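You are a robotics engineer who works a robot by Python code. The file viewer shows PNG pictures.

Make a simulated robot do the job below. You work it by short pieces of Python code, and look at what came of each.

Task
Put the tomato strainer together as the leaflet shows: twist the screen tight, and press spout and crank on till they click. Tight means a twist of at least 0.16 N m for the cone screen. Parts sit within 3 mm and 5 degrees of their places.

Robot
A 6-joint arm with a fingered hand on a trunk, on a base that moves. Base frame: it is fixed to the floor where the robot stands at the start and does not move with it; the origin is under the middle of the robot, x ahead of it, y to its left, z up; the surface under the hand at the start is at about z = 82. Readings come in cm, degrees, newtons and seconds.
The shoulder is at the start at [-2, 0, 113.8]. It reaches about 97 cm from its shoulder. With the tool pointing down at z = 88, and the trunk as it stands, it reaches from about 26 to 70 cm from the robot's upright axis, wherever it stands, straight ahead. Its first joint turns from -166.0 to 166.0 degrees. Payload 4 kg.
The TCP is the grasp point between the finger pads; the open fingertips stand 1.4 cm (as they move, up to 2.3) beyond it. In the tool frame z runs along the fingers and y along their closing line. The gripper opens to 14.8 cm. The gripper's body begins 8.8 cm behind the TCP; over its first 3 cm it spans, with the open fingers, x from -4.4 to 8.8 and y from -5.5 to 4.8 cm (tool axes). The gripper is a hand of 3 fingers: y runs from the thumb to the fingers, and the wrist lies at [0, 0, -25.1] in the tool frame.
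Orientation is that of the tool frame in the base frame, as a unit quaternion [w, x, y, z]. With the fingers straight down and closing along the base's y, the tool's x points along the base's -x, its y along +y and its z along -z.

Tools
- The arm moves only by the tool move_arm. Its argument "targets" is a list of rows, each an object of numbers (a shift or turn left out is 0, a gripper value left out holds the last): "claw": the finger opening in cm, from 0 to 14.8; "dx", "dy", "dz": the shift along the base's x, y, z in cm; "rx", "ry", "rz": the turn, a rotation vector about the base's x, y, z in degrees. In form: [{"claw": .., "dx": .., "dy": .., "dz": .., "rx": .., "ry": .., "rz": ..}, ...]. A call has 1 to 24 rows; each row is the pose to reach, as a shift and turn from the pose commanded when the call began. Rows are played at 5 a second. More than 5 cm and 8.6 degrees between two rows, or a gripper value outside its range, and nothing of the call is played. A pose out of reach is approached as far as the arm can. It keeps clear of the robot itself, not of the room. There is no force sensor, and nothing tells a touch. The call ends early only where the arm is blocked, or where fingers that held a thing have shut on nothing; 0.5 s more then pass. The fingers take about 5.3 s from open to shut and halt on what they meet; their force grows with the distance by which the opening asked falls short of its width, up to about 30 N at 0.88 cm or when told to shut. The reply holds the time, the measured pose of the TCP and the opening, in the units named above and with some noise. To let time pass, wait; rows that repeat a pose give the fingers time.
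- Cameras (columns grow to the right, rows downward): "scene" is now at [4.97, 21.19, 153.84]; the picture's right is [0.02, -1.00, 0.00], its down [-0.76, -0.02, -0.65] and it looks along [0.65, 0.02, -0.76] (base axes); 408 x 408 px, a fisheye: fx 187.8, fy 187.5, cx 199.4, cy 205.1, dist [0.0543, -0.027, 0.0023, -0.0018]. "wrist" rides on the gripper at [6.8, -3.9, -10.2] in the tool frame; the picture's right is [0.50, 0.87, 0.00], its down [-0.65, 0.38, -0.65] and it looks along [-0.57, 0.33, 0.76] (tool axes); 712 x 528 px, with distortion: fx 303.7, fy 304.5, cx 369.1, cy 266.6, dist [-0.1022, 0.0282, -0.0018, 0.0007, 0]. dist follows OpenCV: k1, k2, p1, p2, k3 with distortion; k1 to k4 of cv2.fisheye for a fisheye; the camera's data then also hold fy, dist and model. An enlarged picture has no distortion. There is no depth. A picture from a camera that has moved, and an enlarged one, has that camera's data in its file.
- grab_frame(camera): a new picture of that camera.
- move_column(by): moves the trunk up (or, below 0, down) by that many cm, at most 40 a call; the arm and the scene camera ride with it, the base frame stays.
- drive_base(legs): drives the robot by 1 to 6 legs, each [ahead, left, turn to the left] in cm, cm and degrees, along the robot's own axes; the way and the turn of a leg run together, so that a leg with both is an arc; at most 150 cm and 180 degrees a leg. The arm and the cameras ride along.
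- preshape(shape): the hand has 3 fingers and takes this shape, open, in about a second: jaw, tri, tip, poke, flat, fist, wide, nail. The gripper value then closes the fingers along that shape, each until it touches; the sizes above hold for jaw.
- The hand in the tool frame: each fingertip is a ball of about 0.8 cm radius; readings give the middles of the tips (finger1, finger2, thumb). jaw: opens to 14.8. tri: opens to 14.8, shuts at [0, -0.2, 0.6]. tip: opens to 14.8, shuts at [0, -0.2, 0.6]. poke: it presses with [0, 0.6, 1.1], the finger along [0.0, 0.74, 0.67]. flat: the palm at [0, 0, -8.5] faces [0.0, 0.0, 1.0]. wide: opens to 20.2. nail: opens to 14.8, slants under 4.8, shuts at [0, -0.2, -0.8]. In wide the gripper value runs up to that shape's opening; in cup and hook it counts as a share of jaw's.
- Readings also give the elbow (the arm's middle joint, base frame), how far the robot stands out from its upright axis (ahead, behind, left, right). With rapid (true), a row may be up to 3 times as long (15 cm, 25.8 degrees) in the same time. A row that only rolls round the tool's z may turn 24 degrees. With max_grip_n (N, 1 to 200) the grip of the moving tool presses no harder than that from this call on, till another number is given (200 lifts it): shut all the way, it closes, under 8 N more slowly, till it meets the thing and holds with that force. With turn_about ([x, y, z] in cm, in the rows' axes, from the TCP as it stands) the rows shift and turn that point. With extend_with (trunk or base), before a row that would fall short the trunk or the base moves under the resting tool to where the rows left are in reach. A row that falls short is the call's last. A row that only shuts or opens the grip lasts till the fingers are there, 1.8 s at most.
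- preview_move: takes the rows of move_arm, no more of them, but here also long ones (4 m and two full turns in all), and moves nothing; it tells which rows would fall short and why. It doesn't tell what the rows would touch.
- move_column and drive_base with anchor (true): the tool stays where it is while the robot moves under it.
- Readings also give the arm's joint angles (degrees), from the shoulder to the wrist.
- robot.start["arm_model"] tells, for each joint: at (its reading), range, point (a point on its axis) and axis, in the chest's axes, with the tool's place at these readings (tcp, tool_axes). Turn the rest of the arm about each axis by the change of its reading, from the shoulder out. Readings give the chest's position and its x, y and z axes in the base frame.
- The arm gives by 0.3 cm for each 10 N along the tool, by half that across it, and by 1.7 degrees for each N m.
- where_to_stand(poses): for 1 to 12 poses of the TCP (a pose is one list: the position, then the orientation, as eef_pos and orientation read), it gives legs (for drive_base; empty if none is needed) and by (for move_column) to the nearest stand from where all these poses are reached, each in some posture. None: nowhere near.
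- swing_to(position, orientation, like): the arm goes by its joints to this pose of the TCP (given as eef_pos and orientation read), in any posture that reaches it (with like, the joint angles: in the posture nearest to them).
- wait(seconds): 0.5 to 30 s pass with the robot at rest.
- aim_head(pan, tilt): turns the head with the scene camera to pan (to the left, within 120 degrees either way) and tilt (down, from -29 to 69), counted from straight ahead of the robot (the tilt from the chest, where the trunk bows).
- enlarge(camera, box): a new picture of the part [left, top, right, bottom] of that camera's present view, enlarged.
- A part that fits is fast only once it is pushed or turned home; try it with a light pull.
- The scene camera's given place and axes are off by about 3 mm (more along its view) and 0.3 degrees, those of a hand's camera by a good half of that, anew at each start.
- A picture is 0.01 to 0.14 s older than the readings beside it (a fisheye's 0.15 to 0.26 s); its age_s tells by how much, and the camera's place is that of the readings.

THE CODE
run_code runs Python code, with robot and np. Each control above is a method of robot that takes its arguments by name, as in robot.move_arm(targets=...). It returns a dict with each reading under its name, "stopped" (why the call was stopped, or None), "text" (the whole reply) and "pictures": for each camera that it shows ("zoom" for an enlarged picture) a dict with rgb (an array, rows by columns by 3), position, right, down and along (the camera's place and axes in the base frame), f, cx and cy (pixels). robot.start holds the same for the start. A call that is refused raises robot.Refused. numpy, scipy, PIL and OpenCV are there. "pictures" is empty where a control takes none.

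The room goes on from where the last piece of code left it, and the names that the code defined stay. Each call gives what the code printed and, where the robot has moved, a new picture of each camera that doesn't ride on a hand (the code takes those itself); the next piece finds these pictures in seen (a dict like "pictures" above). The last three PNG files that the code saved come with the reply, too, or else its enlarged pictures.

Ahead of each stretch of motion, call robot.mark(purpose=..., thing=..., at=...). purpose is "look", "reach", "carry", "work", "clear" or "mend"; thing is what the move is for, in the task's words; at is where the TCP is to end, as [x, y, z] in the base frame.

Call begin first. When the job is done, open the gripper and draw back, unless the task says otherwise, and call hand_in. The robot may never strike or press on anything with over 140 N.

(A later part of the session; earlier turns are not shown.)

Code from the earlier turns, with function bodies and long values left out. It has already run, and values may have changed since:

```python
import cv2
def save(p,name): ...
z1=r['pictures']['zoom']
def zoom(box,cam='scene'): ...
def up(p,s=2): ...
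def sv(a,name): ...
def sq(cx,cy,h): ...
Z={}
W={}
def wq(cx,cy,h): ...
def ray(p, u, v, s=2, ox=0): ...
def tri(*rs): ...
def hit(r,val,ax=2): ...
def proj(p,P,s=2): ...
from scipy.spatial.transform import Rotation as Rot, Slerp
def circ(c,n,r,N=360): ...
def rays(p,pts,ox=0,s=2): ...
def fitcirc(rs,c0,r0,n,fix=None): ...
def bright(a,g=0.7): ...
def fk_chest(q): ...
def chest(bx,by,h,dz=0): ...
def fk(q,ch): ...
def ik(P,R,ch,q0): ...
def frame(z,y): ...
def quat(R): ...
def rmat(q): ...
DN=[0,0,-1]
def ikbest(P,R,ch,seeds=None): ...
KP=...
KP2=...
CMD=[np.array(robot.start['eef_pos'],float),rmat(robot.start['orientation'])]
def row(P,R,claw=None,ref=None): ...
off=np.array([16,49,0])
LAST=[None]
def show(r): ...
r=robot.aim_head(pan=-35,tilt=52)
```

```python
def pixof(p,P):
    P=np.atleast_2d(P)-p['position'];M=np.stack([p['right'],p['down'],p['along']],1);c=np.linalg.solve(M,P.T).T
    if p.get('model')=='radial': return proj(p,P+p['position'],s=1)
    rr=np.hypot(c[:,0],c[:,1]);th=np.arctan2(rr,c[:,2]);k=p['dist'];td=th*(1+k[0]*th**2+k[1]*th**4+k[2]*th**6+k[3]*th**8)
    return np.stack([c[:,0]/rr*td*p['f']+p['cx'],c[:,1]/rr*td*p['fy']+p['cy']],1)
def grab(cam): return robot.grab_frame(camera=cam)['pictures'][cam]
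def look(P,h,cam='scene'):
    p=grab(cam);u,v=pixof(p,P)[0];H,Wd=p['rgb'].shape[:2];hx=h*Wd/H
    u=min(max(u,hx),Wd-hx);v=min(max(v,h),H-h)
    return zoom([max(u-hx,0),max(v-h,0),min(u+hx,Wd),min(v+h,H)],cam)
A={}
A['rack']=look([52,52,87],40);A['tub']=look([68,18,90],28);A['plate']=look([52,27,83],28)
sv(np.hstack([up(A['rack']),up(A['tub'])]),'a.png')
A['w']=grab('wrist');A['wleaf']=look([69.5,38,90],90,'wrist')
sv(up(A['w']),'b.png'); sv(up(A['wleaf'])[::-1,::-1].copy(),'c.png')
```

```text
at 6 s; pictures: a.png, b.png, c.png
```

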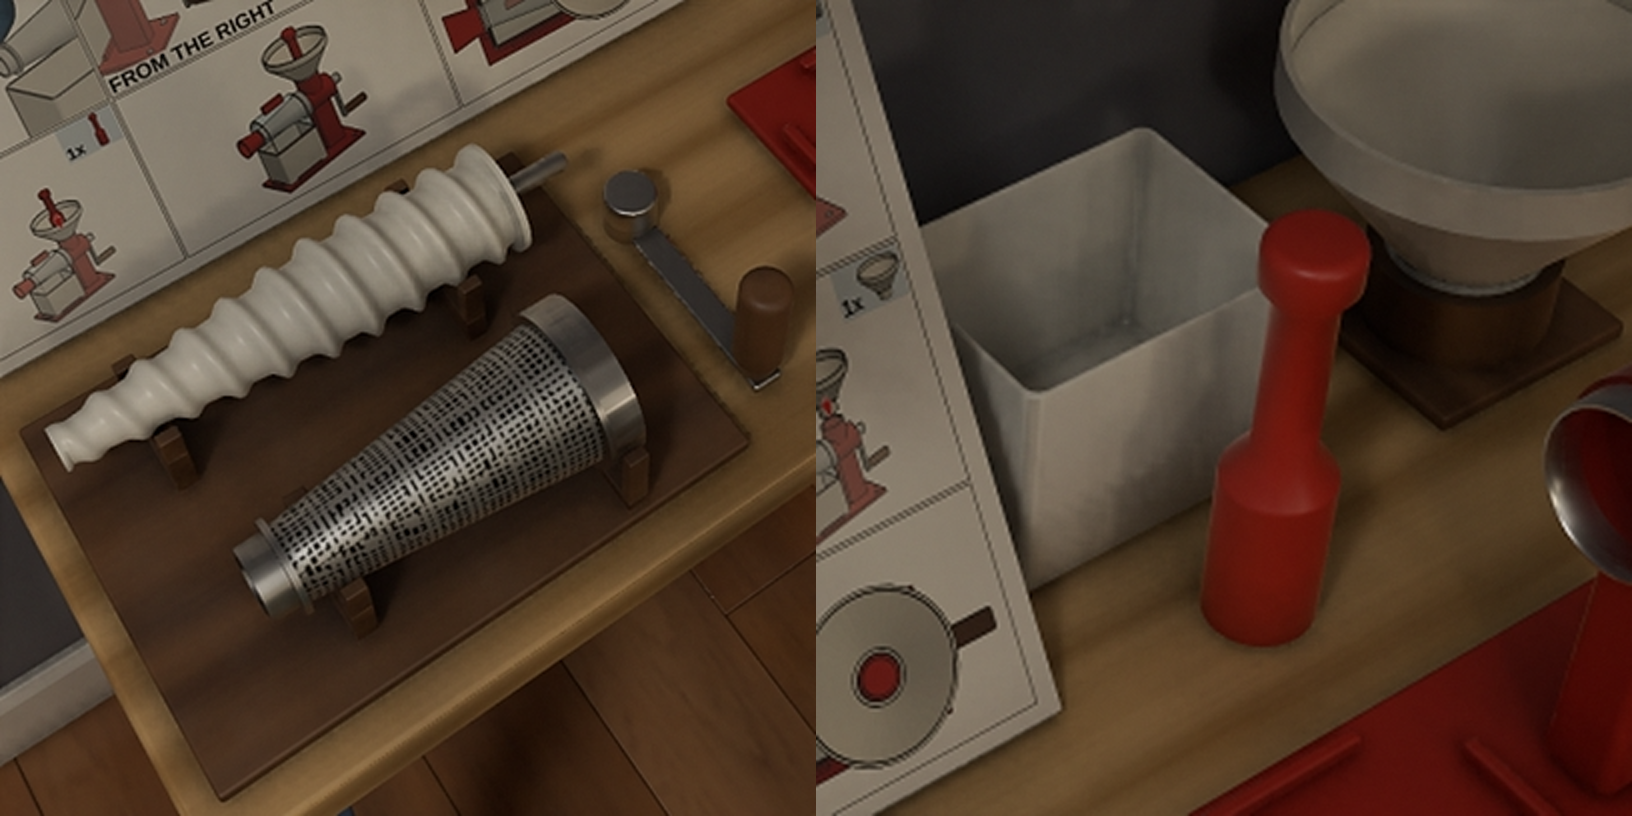

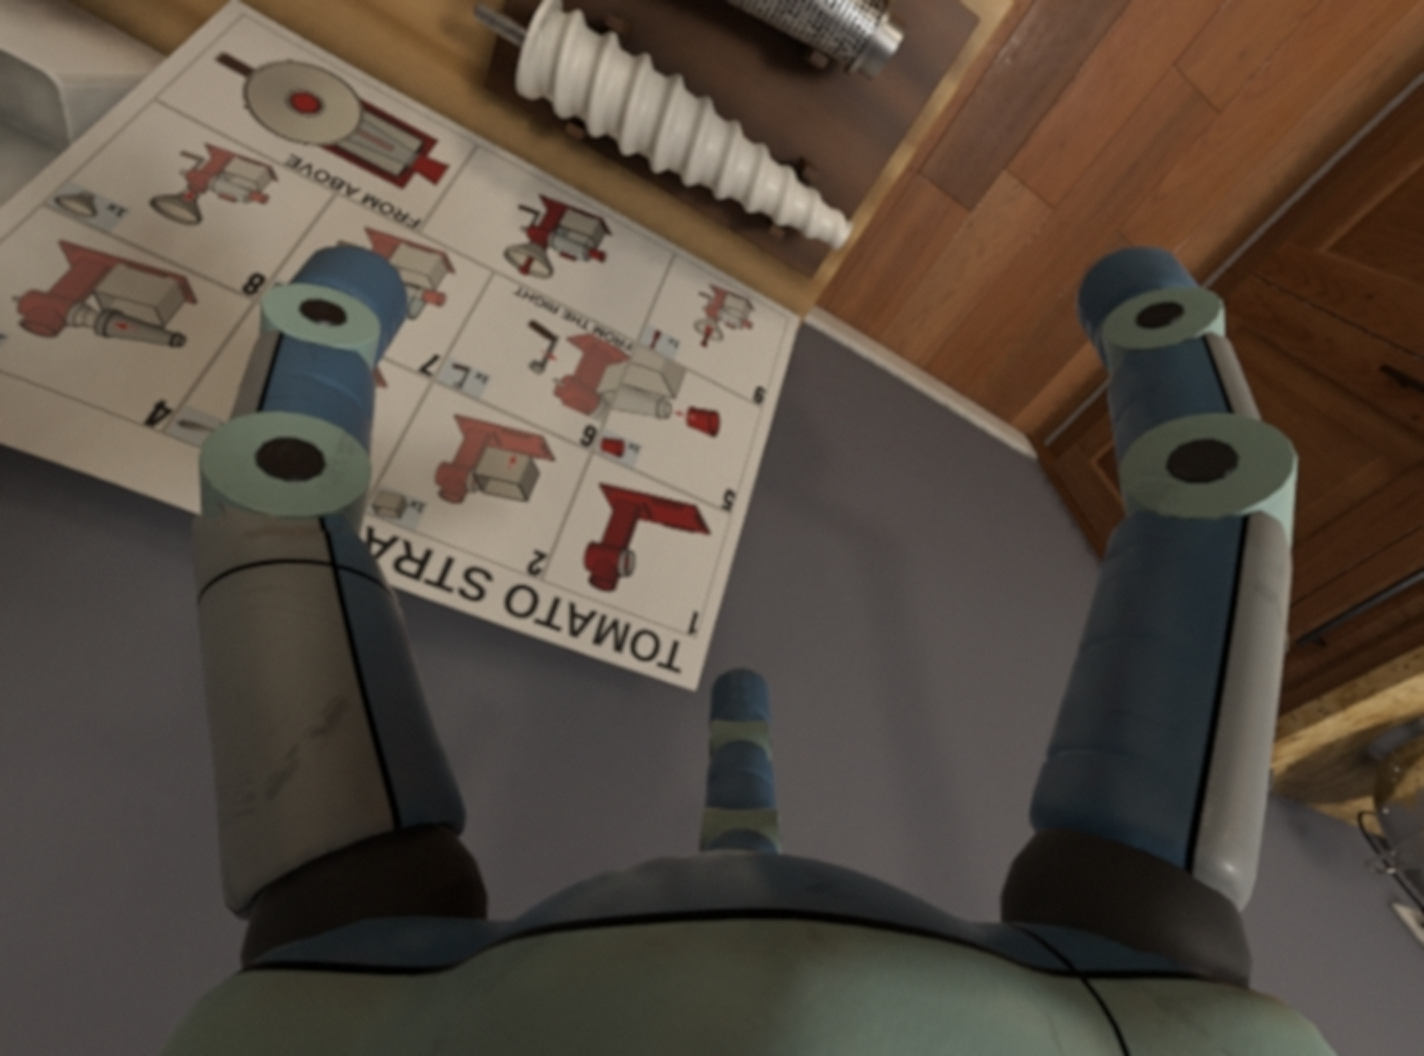

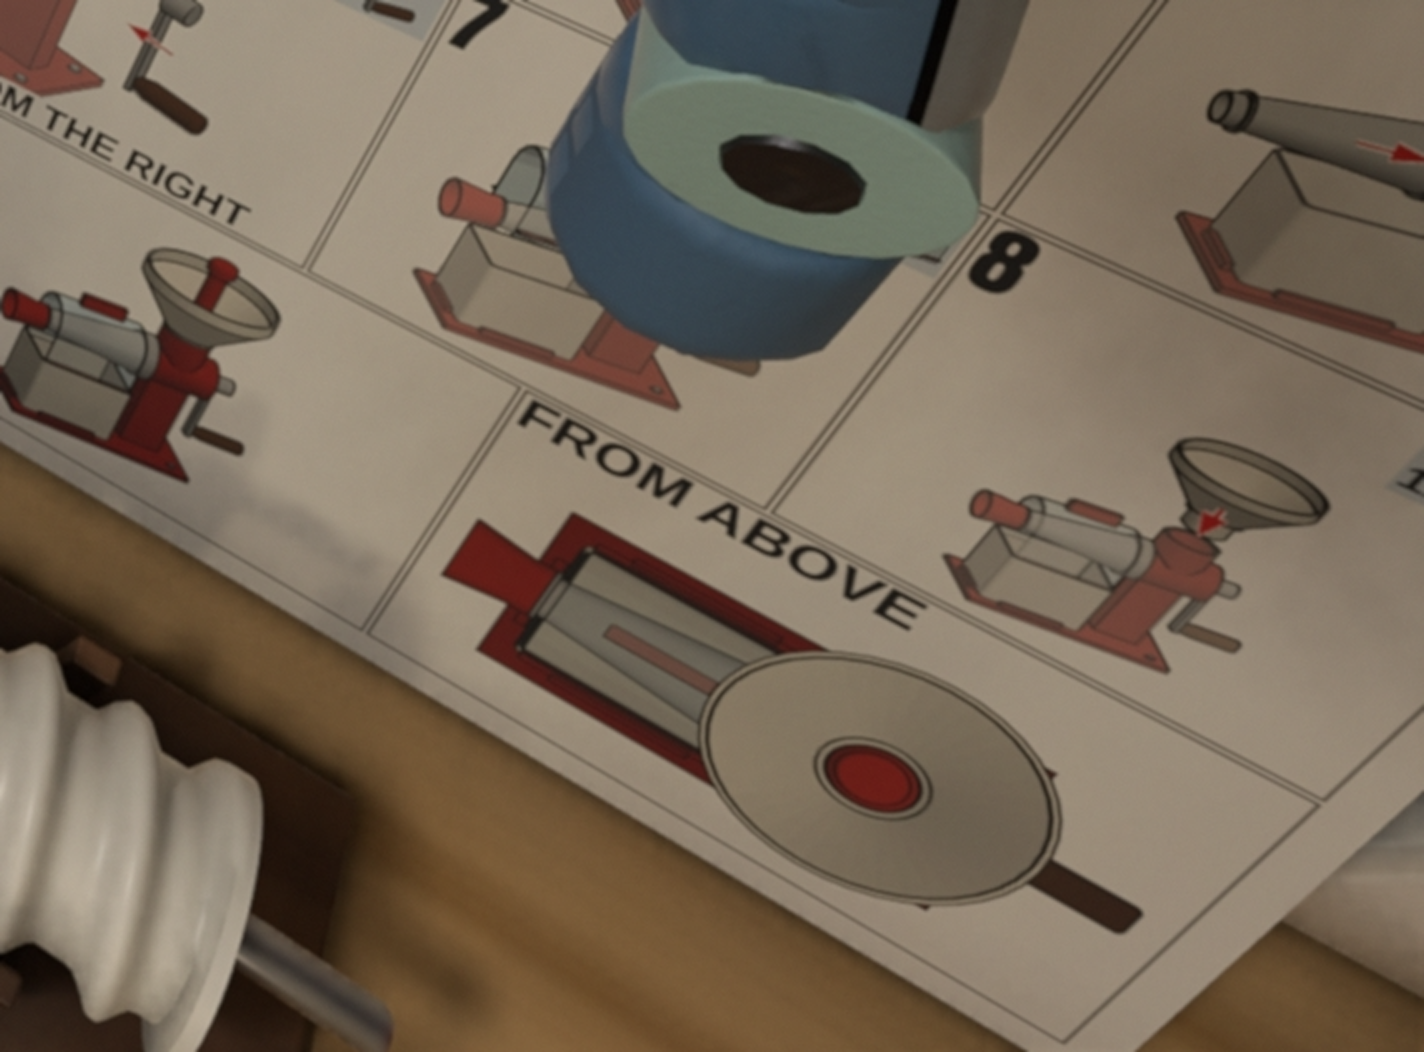

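```python
def chk(p,P,uv,ox=0):
    o,d=ray(p,*uv,ox=ox);P=np.array(P,float);return (o+d*((P-o)@d))-P
print(chk(A['rack'],[55.79,38.19,85.02],(630,191)),chk(A['rack'],[58.68,30.3,83.05],(727,99)),chk(A['tub'],[70.92,23.5,92.07],(1031,396),816),chk(A['tub'],[80.03,10.88,92.48],(1140,124),816),chk(A['tub'],[65.51,16.62,99.2],(1314,244),816))
print('hub',tri(ray(A['rack'],630,191),ray(Z['crank'],1326,226,ox=816),ray(W['left'],340,492)))
print('handle',tri(ray(A['rack'],765,288),ray(Z['crank'],1245,418,ox=816),ray(W['left'],716,305)))
print('tubNL',tri(ray(A['tub'],1031,396,ox=816),ray(Z['tub'],942,294,ox=816),ray(W['tub'],1143,760)))
print('tubFR',tri(ray(A['tub'],1140,124,ox=816),ray(Z['tub'],1330,102,ox=816),ray(W['tub'],522,815)))
print('plunger',tri(ray(A['tub'],1314,244,ox=816),ray(Z['tub'],1179,242,ox=816),ray(W['tub'],957,730)))
print('plateFL',tri(ray(A['rack'],727,99),ray(Z['base'],84,419),ray(W['body'],972,713)))
print('leaf BR',tri(ray(A['tub'],1060,708,ox=816),ray(Z['base'],194,308),ray(W['body'],797,778),ray(A['w'],237,1)))
print('leaf TL',tri(ray(z1,36,85,s=1),ray(A['w'],696,690)),'BL',tri(ray(Z['left'],188,210),ray(A['w'],801,318)))
def rectify(p,O,U,V,nu,nv,step):
    g=np.array(O)+np.arange(nu)[None,:,None]*step*np.array(U)+np.arange(nv)[:,None,None]*step*np.array(V)
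    uv=proj(p,g.reshape(-1,3),s=1).reshape(nv,nu,2).astype(np.float32)
    return cv2.remap(p['rgb'],uv[...,0],uv[...,1],cv2.INTER_CUBIC)
Vd=-np.array([79.48-65.7,0,108.81-82.4]);Vd/=np.linalg.norm(Vd)
p1=look([67.8,34.5,86.5],48,'wrist');p2=look([67.8,50,86.5],30,'wrist')
O=np.array([65.7,43,82.4])-Vd*10
sv(bright(rectify(p1,O,[0,-1,0],Vd,1400,800,.012),.8),'a.png')
O=np.array([65.7,56,82.4])-Vd*10
sv(bright(rectify(p2,O,[0,-1,0],Vd,1000,800,.012),.8),'b.png')
A['wauger']=look([57.4,53,87.9],75,'wrist');sv(up(A['wauger']),'c.png')
```

```text
[ 0.2   0.44 -0.07] [ 0.09  0.44 -0.17] [ 0.1   0.21 -0.06] [ 0.36  0.72 -0.28] [ 0.07  0.25 -0.16]
hub (array([56.08, 38.43, 84.6 ]), 0.22)
handle (array([46.39, 38.45, 89.43]), 0.25)
tubNL (array([71.15, 23.57, 91.84]), 0.16)
tubFR (array([81.14, 10.89, 91.51]), 0.2)
plunger (array([65.77, 16.67, 98.91]), 0.09)
plateFL (array([58.97, 30.49, 82.55]), 0.17)
leaf BR (array([65.54, 26.04, 82.4 ]), 0.19)
leaf TL (array([ 83.22,  69.41, 106.26]), 0.01) BL (array([65.6 , 68.05, 81.9 ]), 0.24)
at 6 s; pictures: a.png, b.png, c.png
```

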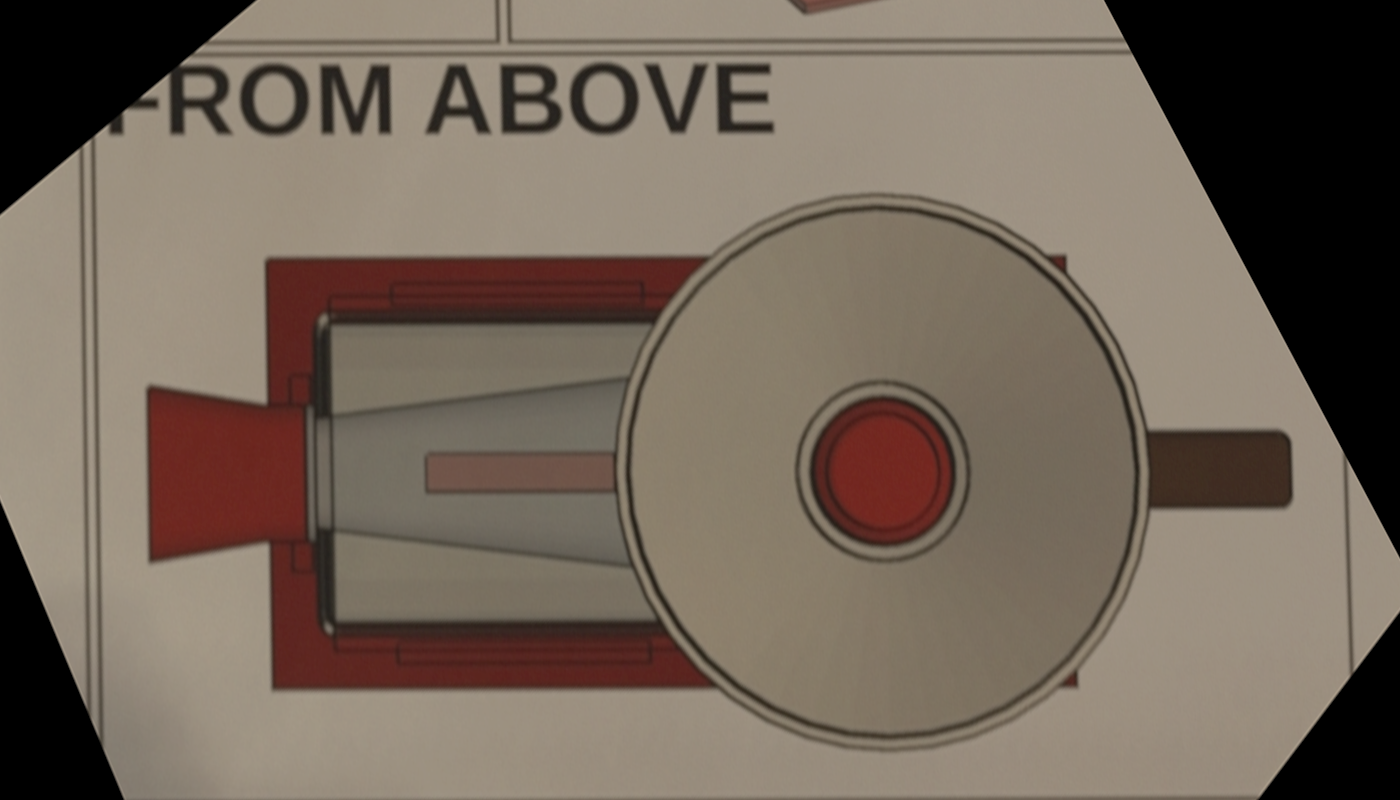

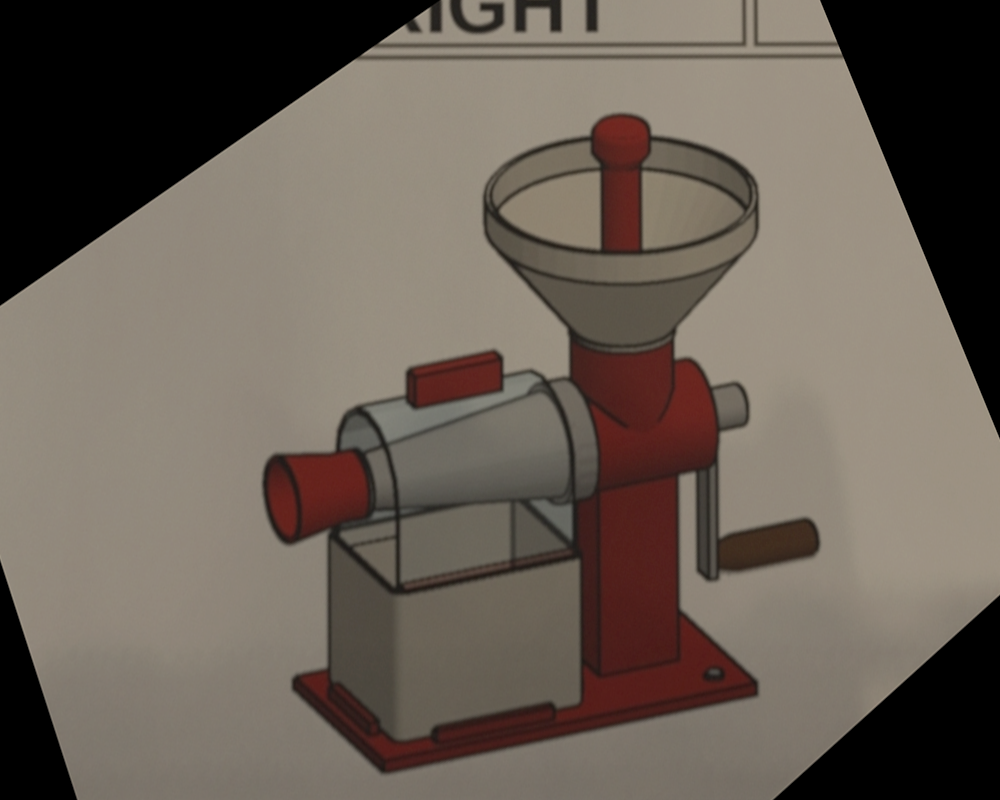

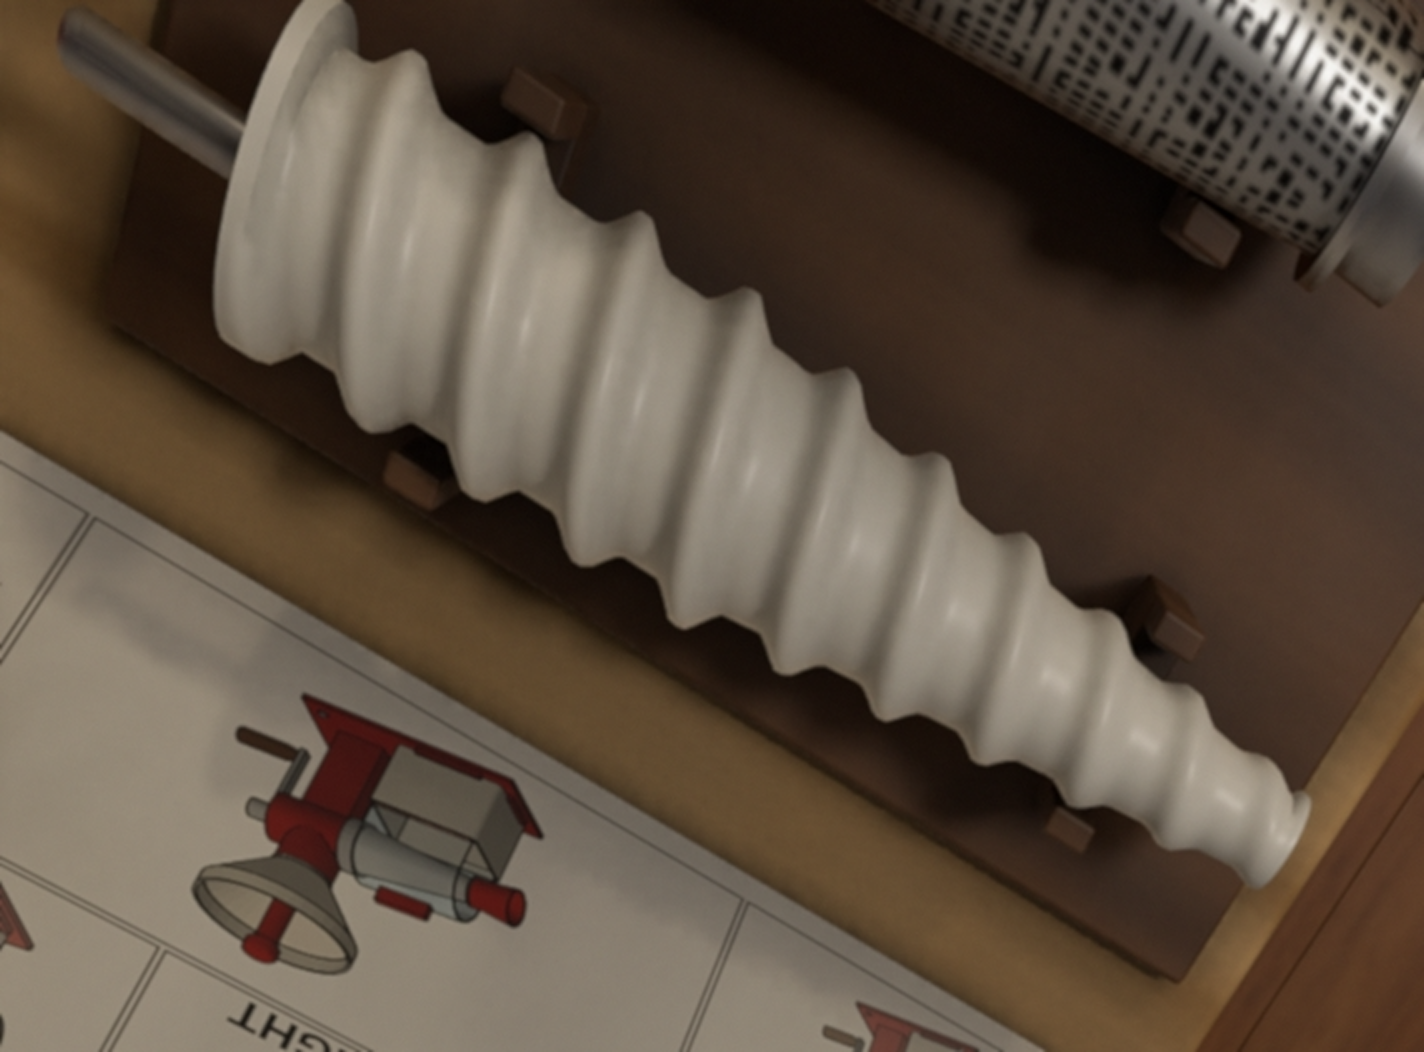

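```python
CMD=[np.array(LAST[0]['eef_pos'],float),rmat(LAST[0]['orientation']),14.8]
def plan(wps,v=3.5,w=7.5,n=None,blend=0.0,ease=True):
    # wps: list of (P,R or None,claw or None); returns dense, blended, evenly timed poses
    Ps=[CMD[0]];Rs=[CMD[1]];Cs=[CMD[2]]
    for wp in wps:
        Ps.append(np.array(wp[0],float));Rs.append(Rs[-1] if len(wp)<2 or wp[1] is None else wp[1]);Cs.append(Cs[-1] if len(wp)<3 or wp[2] is None else wp[2])
    Ps=np.array(Ps);RR=Rot.from_matrix(np.array(Rs))
    T=[0]
    for i in range(len(wps)):
        T.append(T[-1]+max(np.linalg.norm(Ps[i+1]-Ps[i])/v,np.degrees((RR[i+1]*RR[i].inv()).magnitude())/w,abs(Cs[i+1]-Cs[i])/0.6,1e-3))
    T=np.array(T);N=n or int(np.ceil(T[-1]+(1 if ease else 0)))
    wt=np.ones(N)
    if ease and N>=3: wt[0]=wt[-1]=.5
    ts=np.cumsum(wt)/wt.sum()*T[-1];sl=Slerp(T,RR);out=[]
    for t in ts:
        t=min(t,T[-1]);h=min(blend,t,T[-1]-t);tt=np.clip(t+np.linspace(-h,h,15),0,T[-1])
        P=np.array([np.interp(tt,T,Ps[:,k]).mean() for k in range(3)])
        out.append((P,sl(tt).mean().as_matrix(),float(np.interp(t,T,Cs))))
    return out
def play(poses,quiet=False,**kw):
    k=int(np.ceil(len(poses)/24));m=int(np.ceil(len(poses)/k))
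    for i in range(0,len(poses),m):
        ch=poses[i:i+m]
        r=robot.move_arm(targets=[row(*p) for p in ch],**kw);LAST[0]=r
        if r['stopped']:
            print(r['text']);CMD[0]=np.array(r['eef_pos'],float);CMD[1]=rmat(r['orientation']);return r
        CMD[0],CMD[1],CMD[2]=np.array(ch[-1][0],float),ch[-1][1],ch[-1][2]
    if not quiet: show(r);print(' err',*err())
    return r
def err(): 
    r=LAST[0];return np.array(r['eef_pos'])-CMD[0],np.degrees(Rot.from_matrix(rmat(r['orientation'])@CMD[1].T).as_rotvec())
def go(wps,v=3.5,w=7.5,n=None,blend=0,ease=True,**kw): return play(plan(wps,v,w,n,blend,ease),**kw)
def grip(c,n=1,**kw): return play([(CMD[0],CMD[1],c)]*n,**kw)
Rtub=frame(DN,[.5,.866,0])
r=go([([69,21,111],Rtub,5),([71,17.3,103],Rtub,3.6)],blend=2)
print(r['text'][-300:], r['pictures'].keys())
A['t1']=grab('wrist');A['t1z']=look([74,17.3,92],130,'wrist');A['t1s']=look([68,18,94],30)
sv(up(A['t1']),'a.png');sv(up(A['t1z']),'b.png');sv(up(A['t1s']),'c.png')
```

```text
t 10.6 stopped None pos [71.0, 17.33, 103.02] q [-0.001, 0.259, 0.966, 0.0] w 3.71 
 tips [[1.98, 1.18, 0.37], [-1.97, 1.17, 0.43], [0.0, -2.1, 0.36]] J [29.9, 44.0, 0.0, 57.7, 3.5, 72.5, -90.8] base [16.28, 48.6, -0.1] trunk [-28.7, 3.0]
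 err [0.   0.03 0.02] [ 0.03  0.11 -0.02]
 z of: [260.0, -80.0]
trunk travel left (down, up): [-28.7, 3.0]
robot x, y, heading: [16.28, 48.6, -0.1]
stands out: [61.5, 26.8, 35.7, 37.8]
chest position: [11.01, 48.86, 114.26]
chest axes: [[0.993, 0.0007, -0.1183], [-0.0008, 1.0, -0.0001], [0.1183, 0.0002, 0.993]]
head pan, tilt: [-35.0, 51.9] dict_keys([])
at 11 s; pictures: scene, a.png, b.png, c.png
```

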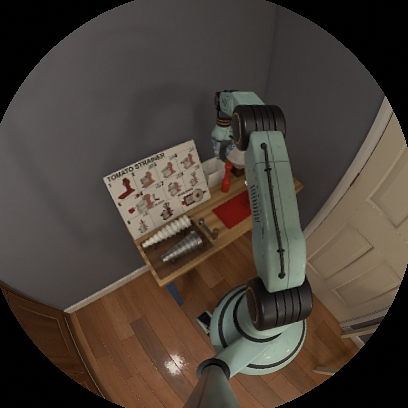

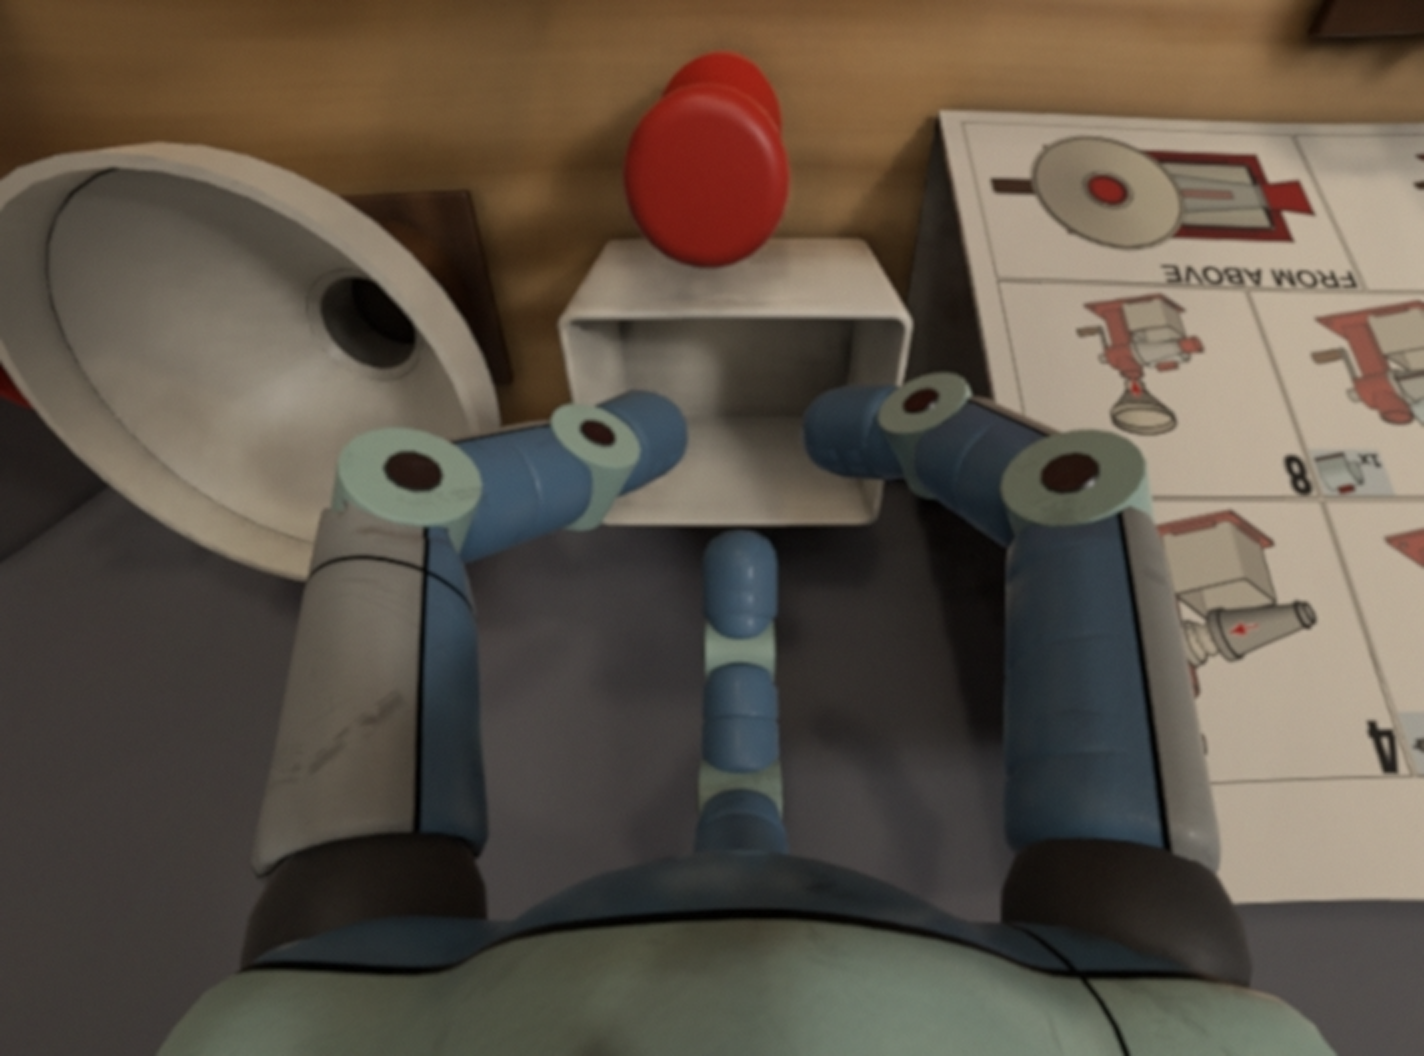

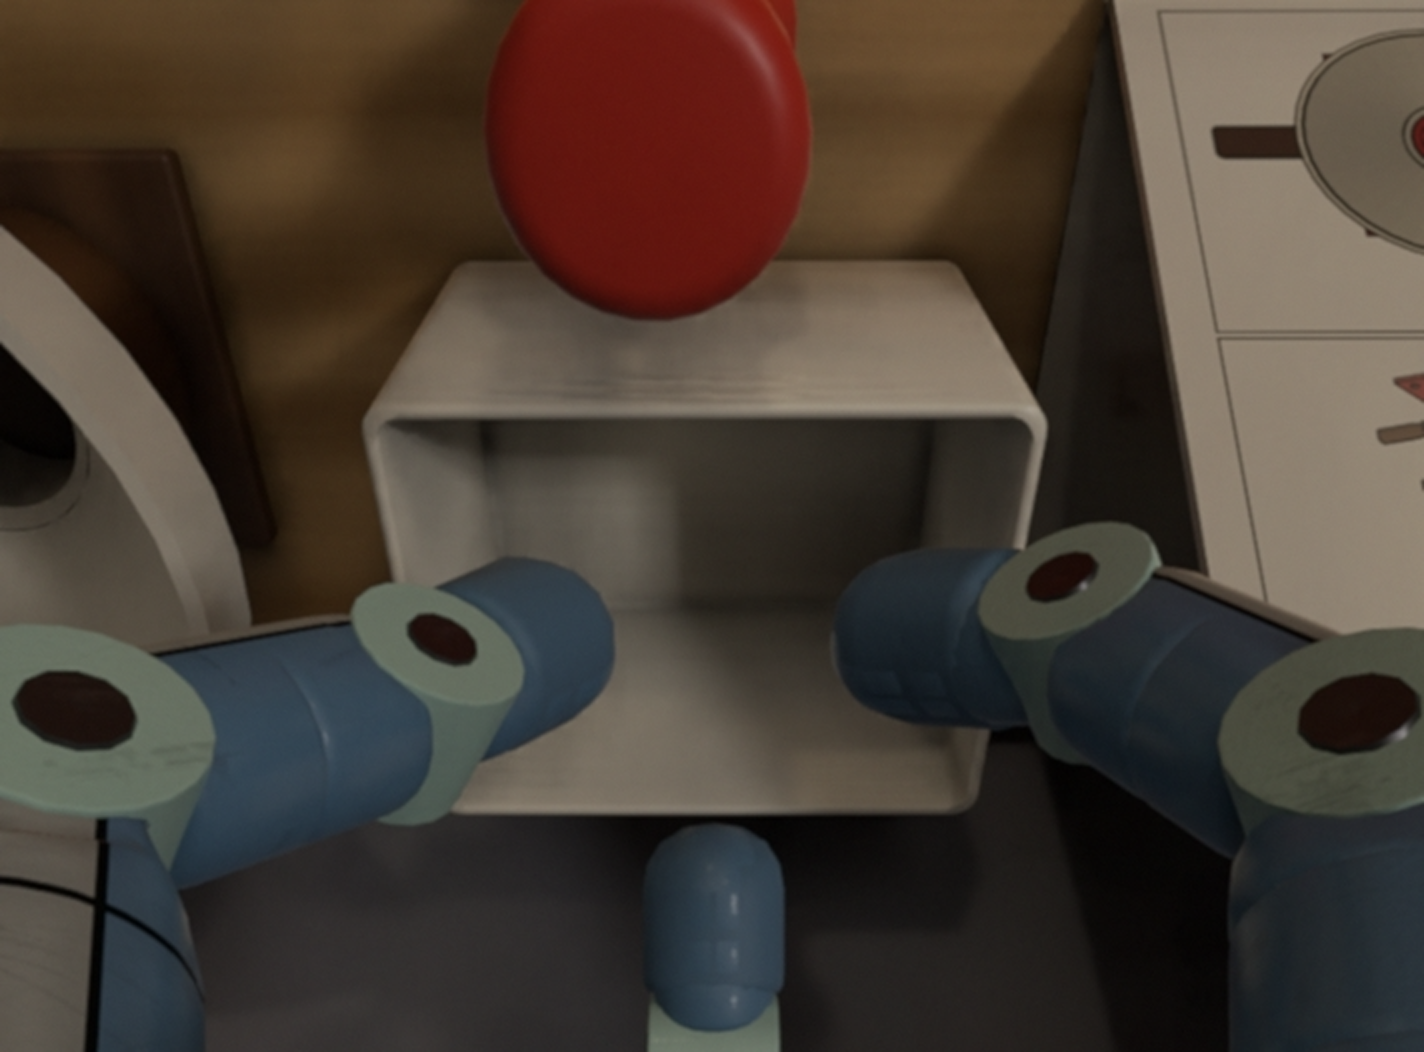

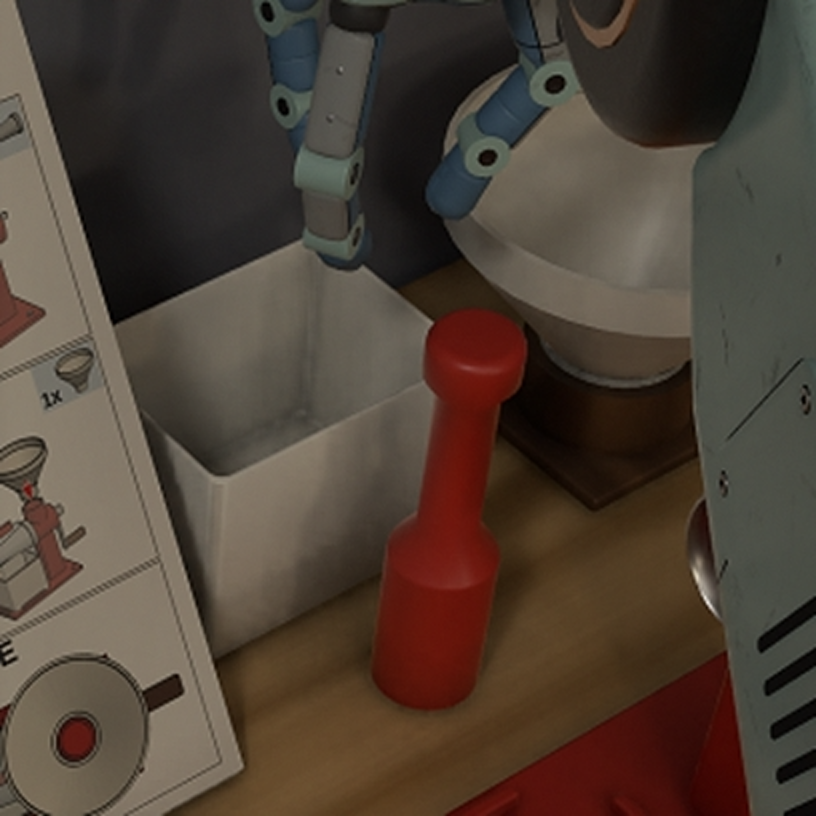

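```python
print(r['text'])
p=A['t1z'];s=A['t1s']
print('NL',tri(ray(p,1040,414),ray(s,218,478)),'FR',tri(ray(p,975,810),ray(Z['tub'],950,97,ox=816)))
for z in (91.5,92,92.5):
    print(z,[hit(ray(p,*uv),z) for uv in [(700,413),(700,419),(362,432),(1048,432),(700,815),(700,807)]])
for z in (81.6,82.2): print(z,hit(ray(p,470,262),z),hit(ray(p,950,262),z))
print('plunger',tri(ray(A['t1'],707,178),ray(s,476,343)))
Rt=rmat(r['orientation']);Pt=np.array(r['eef_pos'])
for n,a,b in [('thumb dip',(441,638),(487,157)),('thumb pip',(75,710),(554,83))]:
    P,e=tri(ray(p,*a),ray(s,*b));print(n,Rt.T@(P-Pt),e)
R=rays(A['t1'],[(40,165),(160,143),(280,165),(380,225),(460,320),(498,415),(305,580),(200,545),(100,480),(30,400)])
print('hopper outline',fitcirc(R,[73.5,0,94],8.3,[0,0,1],fix=[3]))
```

```text
t: 10.6
eef_pos: [71.0, 17.33, 103.02]
orientation: [-0.001, 0.259, 0.966, 0.0]
gripper_width: 3.71
shape: jaw
fingertips: [[1.98, 1.18, 0.37], [-1.97, 1.17, 0.43], [0.0, -2.1, 0.36]]
joint angles: [29.9, 44.0, 0.0, 57.7, 3.5, 72.5, -90.8]
elbow: [41.4, 34.41, 135.02]
joints allow a turn about the tool's z of: [260.0, -80.0]
trunk travel left (down, up): [-28.7, 3.0]
robot x, y, heading: [16.28, 48.6, -0.1]
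stands out: [61.5, 26.8, 35.7, 37.8]
chest position: [11.01, 48.86, 114.26]
chest axes: [[0.993, 0.0007, -0.1183], [-0.0008, 1.0, -0.0001], [0.1183, 0.0002, 0.993]]
head pan, tilt: [-35.0, 51.9]
NL (array([71.37, 23.47, 91.75]), 0.0) FR (array([81.09, 23.62, 91.55]), 0.17)
91.5 [array([71.46, 17.04, 91.5 ]), array([71.57, 17.04, 91.5 ]), array([71.84, 10.51, 91.5 ]), array([71.82, 23.76, 91.5 ]), array([81.46, 16.99, 91.5 ]), array([81.2 , 16.99, 91.5 ])]
92 [array([71.27, 17.04, 92.  ]), array([71.38, 17.04, 92.  ]), array([71.64, 10.66, 92.  ]), array([71.62, 23.61, 92.  ]), array([81.04, 17.  , 92.  ]), array([80.79, 17.  , 92.  ])]
92.5 [array([71.08, 17.05, 92.5 ]), array([71.19, 17.05, 92.5 ]), array([71.44, 10.82, 92.5 ]), array([71.42, 23.46, 92.5 ]), array([80.63, 17.  , 92.5 ]), array([80.38, 17.01, 92.5 ])]
81.6 [71.33 11.09 81.6 ] [71.31 23.35 81.6 ]
82.2 [71.17 11.21 82.2 ] [71.16 23.24 82.2 ]
plunger (array([65.75, 16.62, 98.69]), 0.11)
thumb dip [ 0.55 -3.43 -0.86] 0.13
thumb pip [-0.03 -5.65 -3.15] 0.01
hopper outline (array([73.  ,  1.33, 96.14,  8.3 ]), 0.281)
at 11 s; pictures: none, as the robot has not moved
```

```python
ps=plan([([71.07,17.14,91.2],Rtub,3.0)],v=2.2)
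ps+=[(ps[-1][0],ps[-1][1],0.0)]
r=play(ps)
A['t2']=grab('wrist');A['t2s']=look([70,18,92],24)
sv(up(A['t2']),'a.png');sv(up(A['t2s']),'b.png')
```

```text
t 14.3 stopped None pos [71.06, 17.12, 91.22] q [-0.001, 0.259, 0.966, -0.001] w 0.01 
 tips [[0.45, 0.45, 0.55], [-0.81, 0.52, 0.57], [0.01, -0.4, 0.58]] J [29.4, 51.6, 0.0, 63.1, 3.8, 59.4, -91.1] base [16.28, 48.6, -0.1] trunk [-28.7, 3.0]
 err [-0.01 -0.02  0.02] [-0.08  0.14 -0.02]
at 14 s; pictures: scene, a.png, b.png
```

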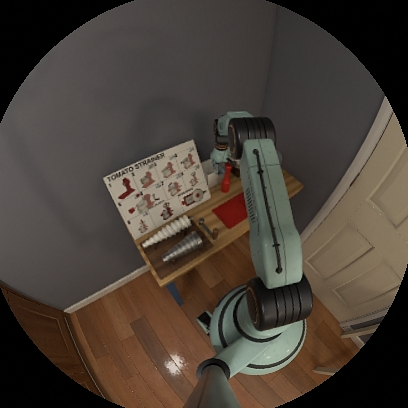

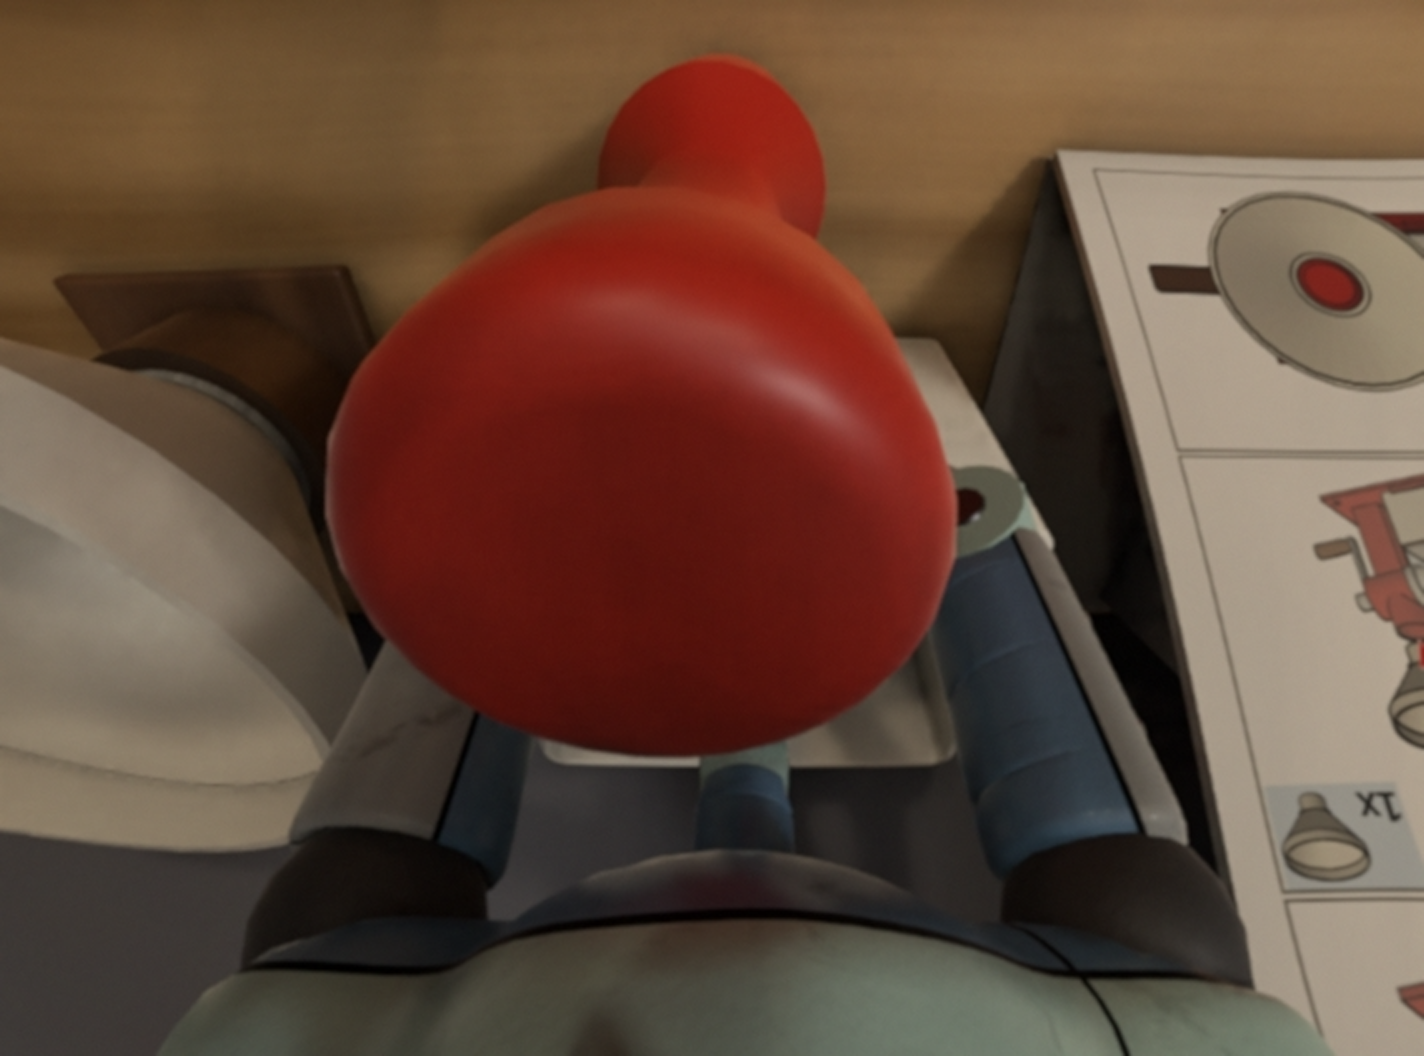

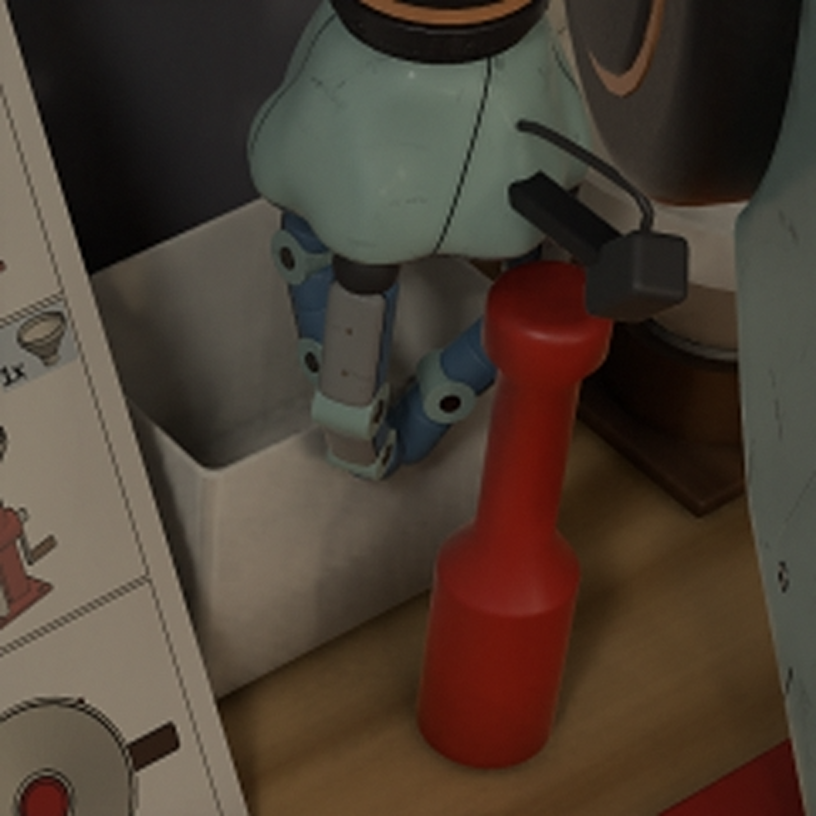

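```python
robot.mark(purpose='carry',thing='tub',at=[47.5,22.5,92.2])
r=go([(CMD[0]+[0,0,3],)],v=1.0)
A['t3']=grab('wrist');A['t3s']=look([70,18,92],24)
sv(up(A['t3']),'a.png');sv(up(A['t3s']),'b.png')
```

```text
t 15.6 stopped None pos [71.06, 17.16, 94.34] q [-0.002, 0.259, 0.966, 0.0] w 0.01 
 tips [[0.45, 0.45, 0.55], [-0.81, 0.52, 0.57], [0.01, -0.4, 0.58]] J [29.6, 49.3, 0.0, 62.5, 3.6, 62.5, -91.1] base [16.28, 48.6, -0.1] trunk [-28.7, 3.0]
 err [-0.01  0.02  0.14] [ 0.06  0.22 -0.02]
at 16 s; pictures: scene, a.png, b.png
```

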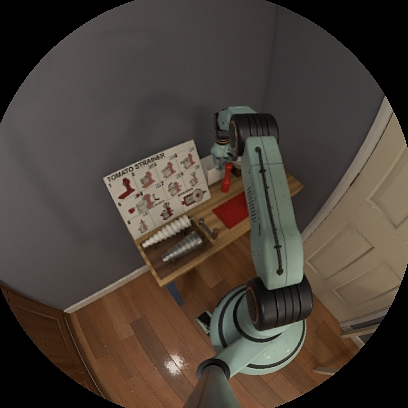

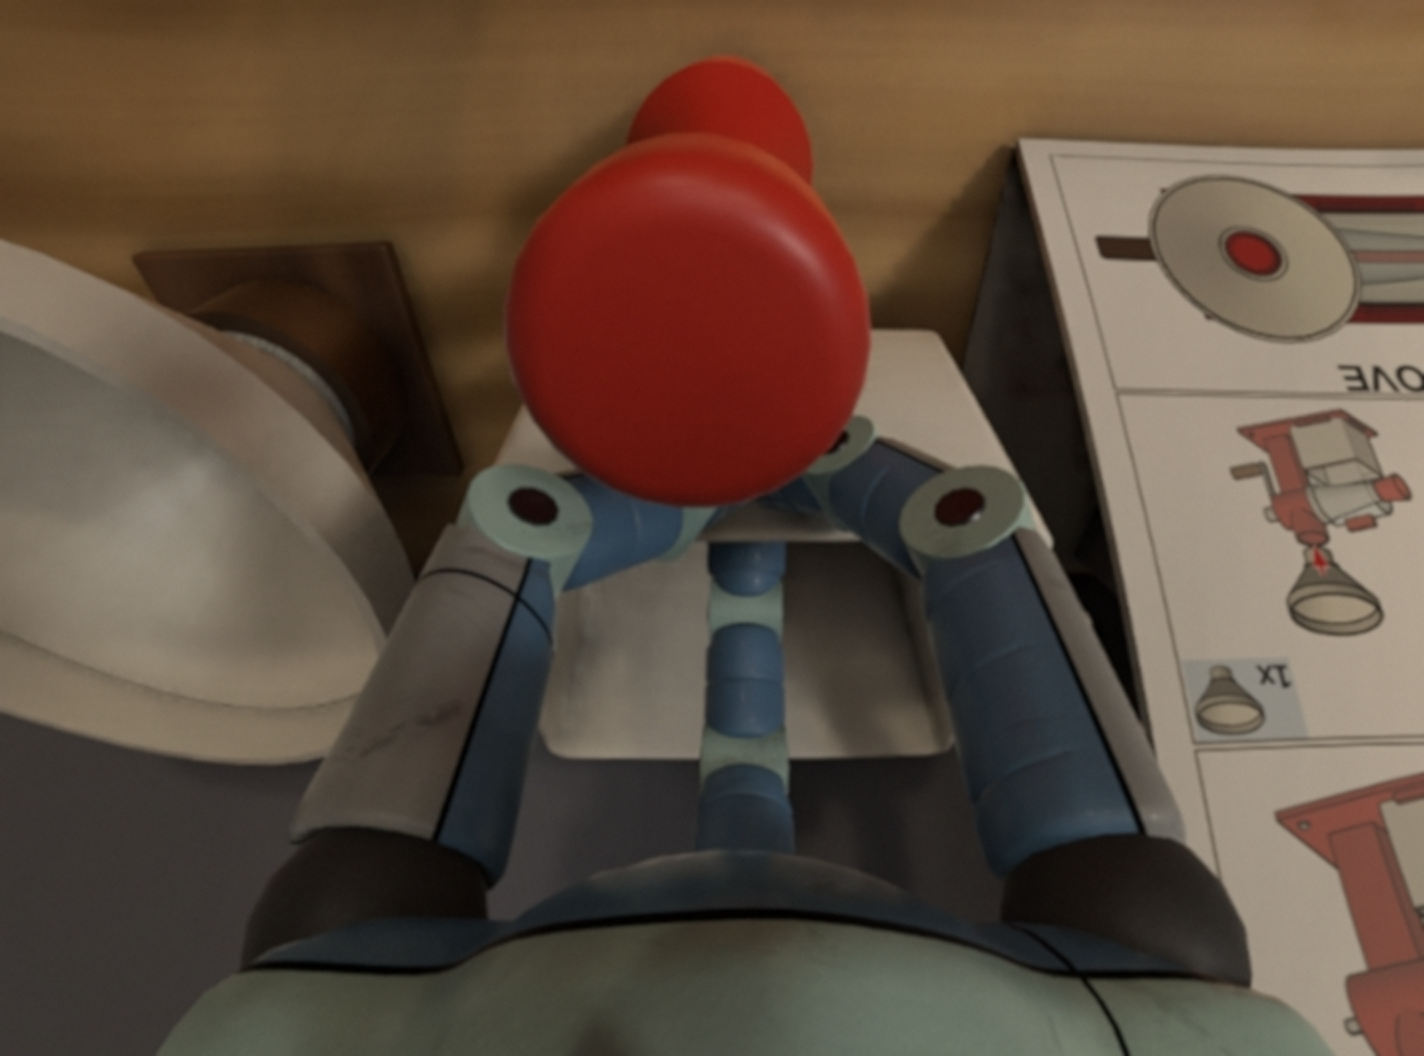

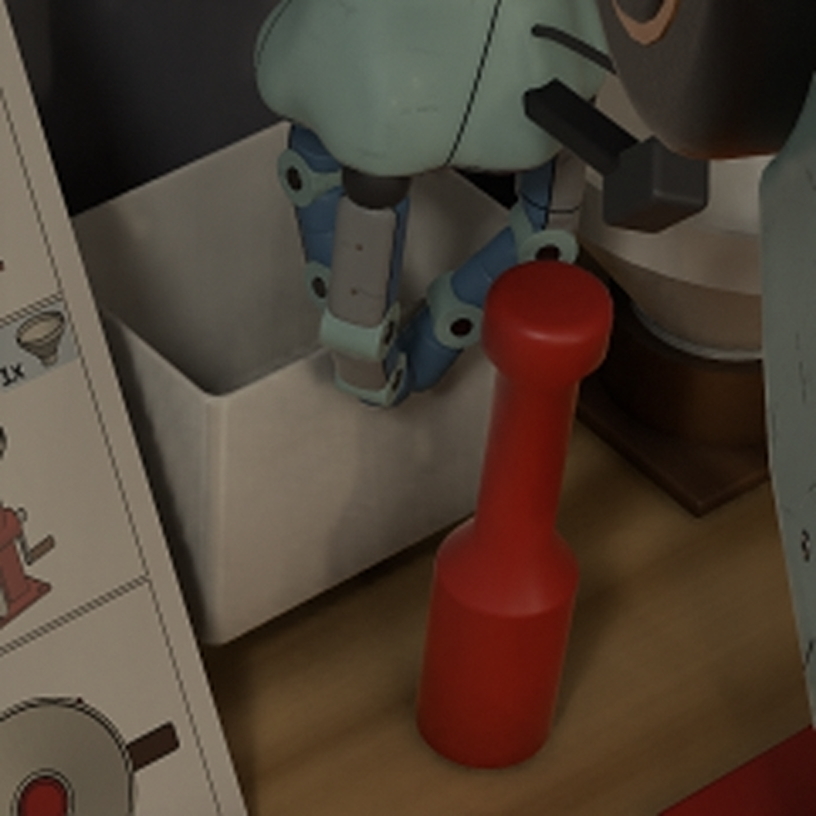

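```python
r=go([([71.07,17.1,110],),([66,18,112],),([58,24.8,112],),([50,25,111],),([47.5,24.4,105],),([47.5,23.5,97.5],)],v=2.8,blend=1)
A['t4']=grab('wrist');A['t4z']=look([48,22.5,85],150,'wrist');A['t4s']=look([52,24,88],30)
sv(up(A['t4']),'a.png');sv(up(A['t4z']),'b.png');sv(up(A['t4s']),'c.png')
```

```text
t 20.1 stopped None pos [47.38, 23.43, 97.44] q [-0.001, 0.259, 0.966, 0.0] w 0.01 
 tips [[0.45, 0.45, 0.55], [-0.81, 0.52, 0.57], [0.01, -0.4, 0.58]] J [38.4, 16.5, 0.0, 119.5, 6.7, 38.9, -103.4] base [16.28, 48.6, -0.1] trunk [-28.7, 3.0]
 err [-0.12 -0.07 -0.06] [ 0.03  0.11 -0.02]
at 20 s; pictures: scene, a.png, b.png, c.png
```

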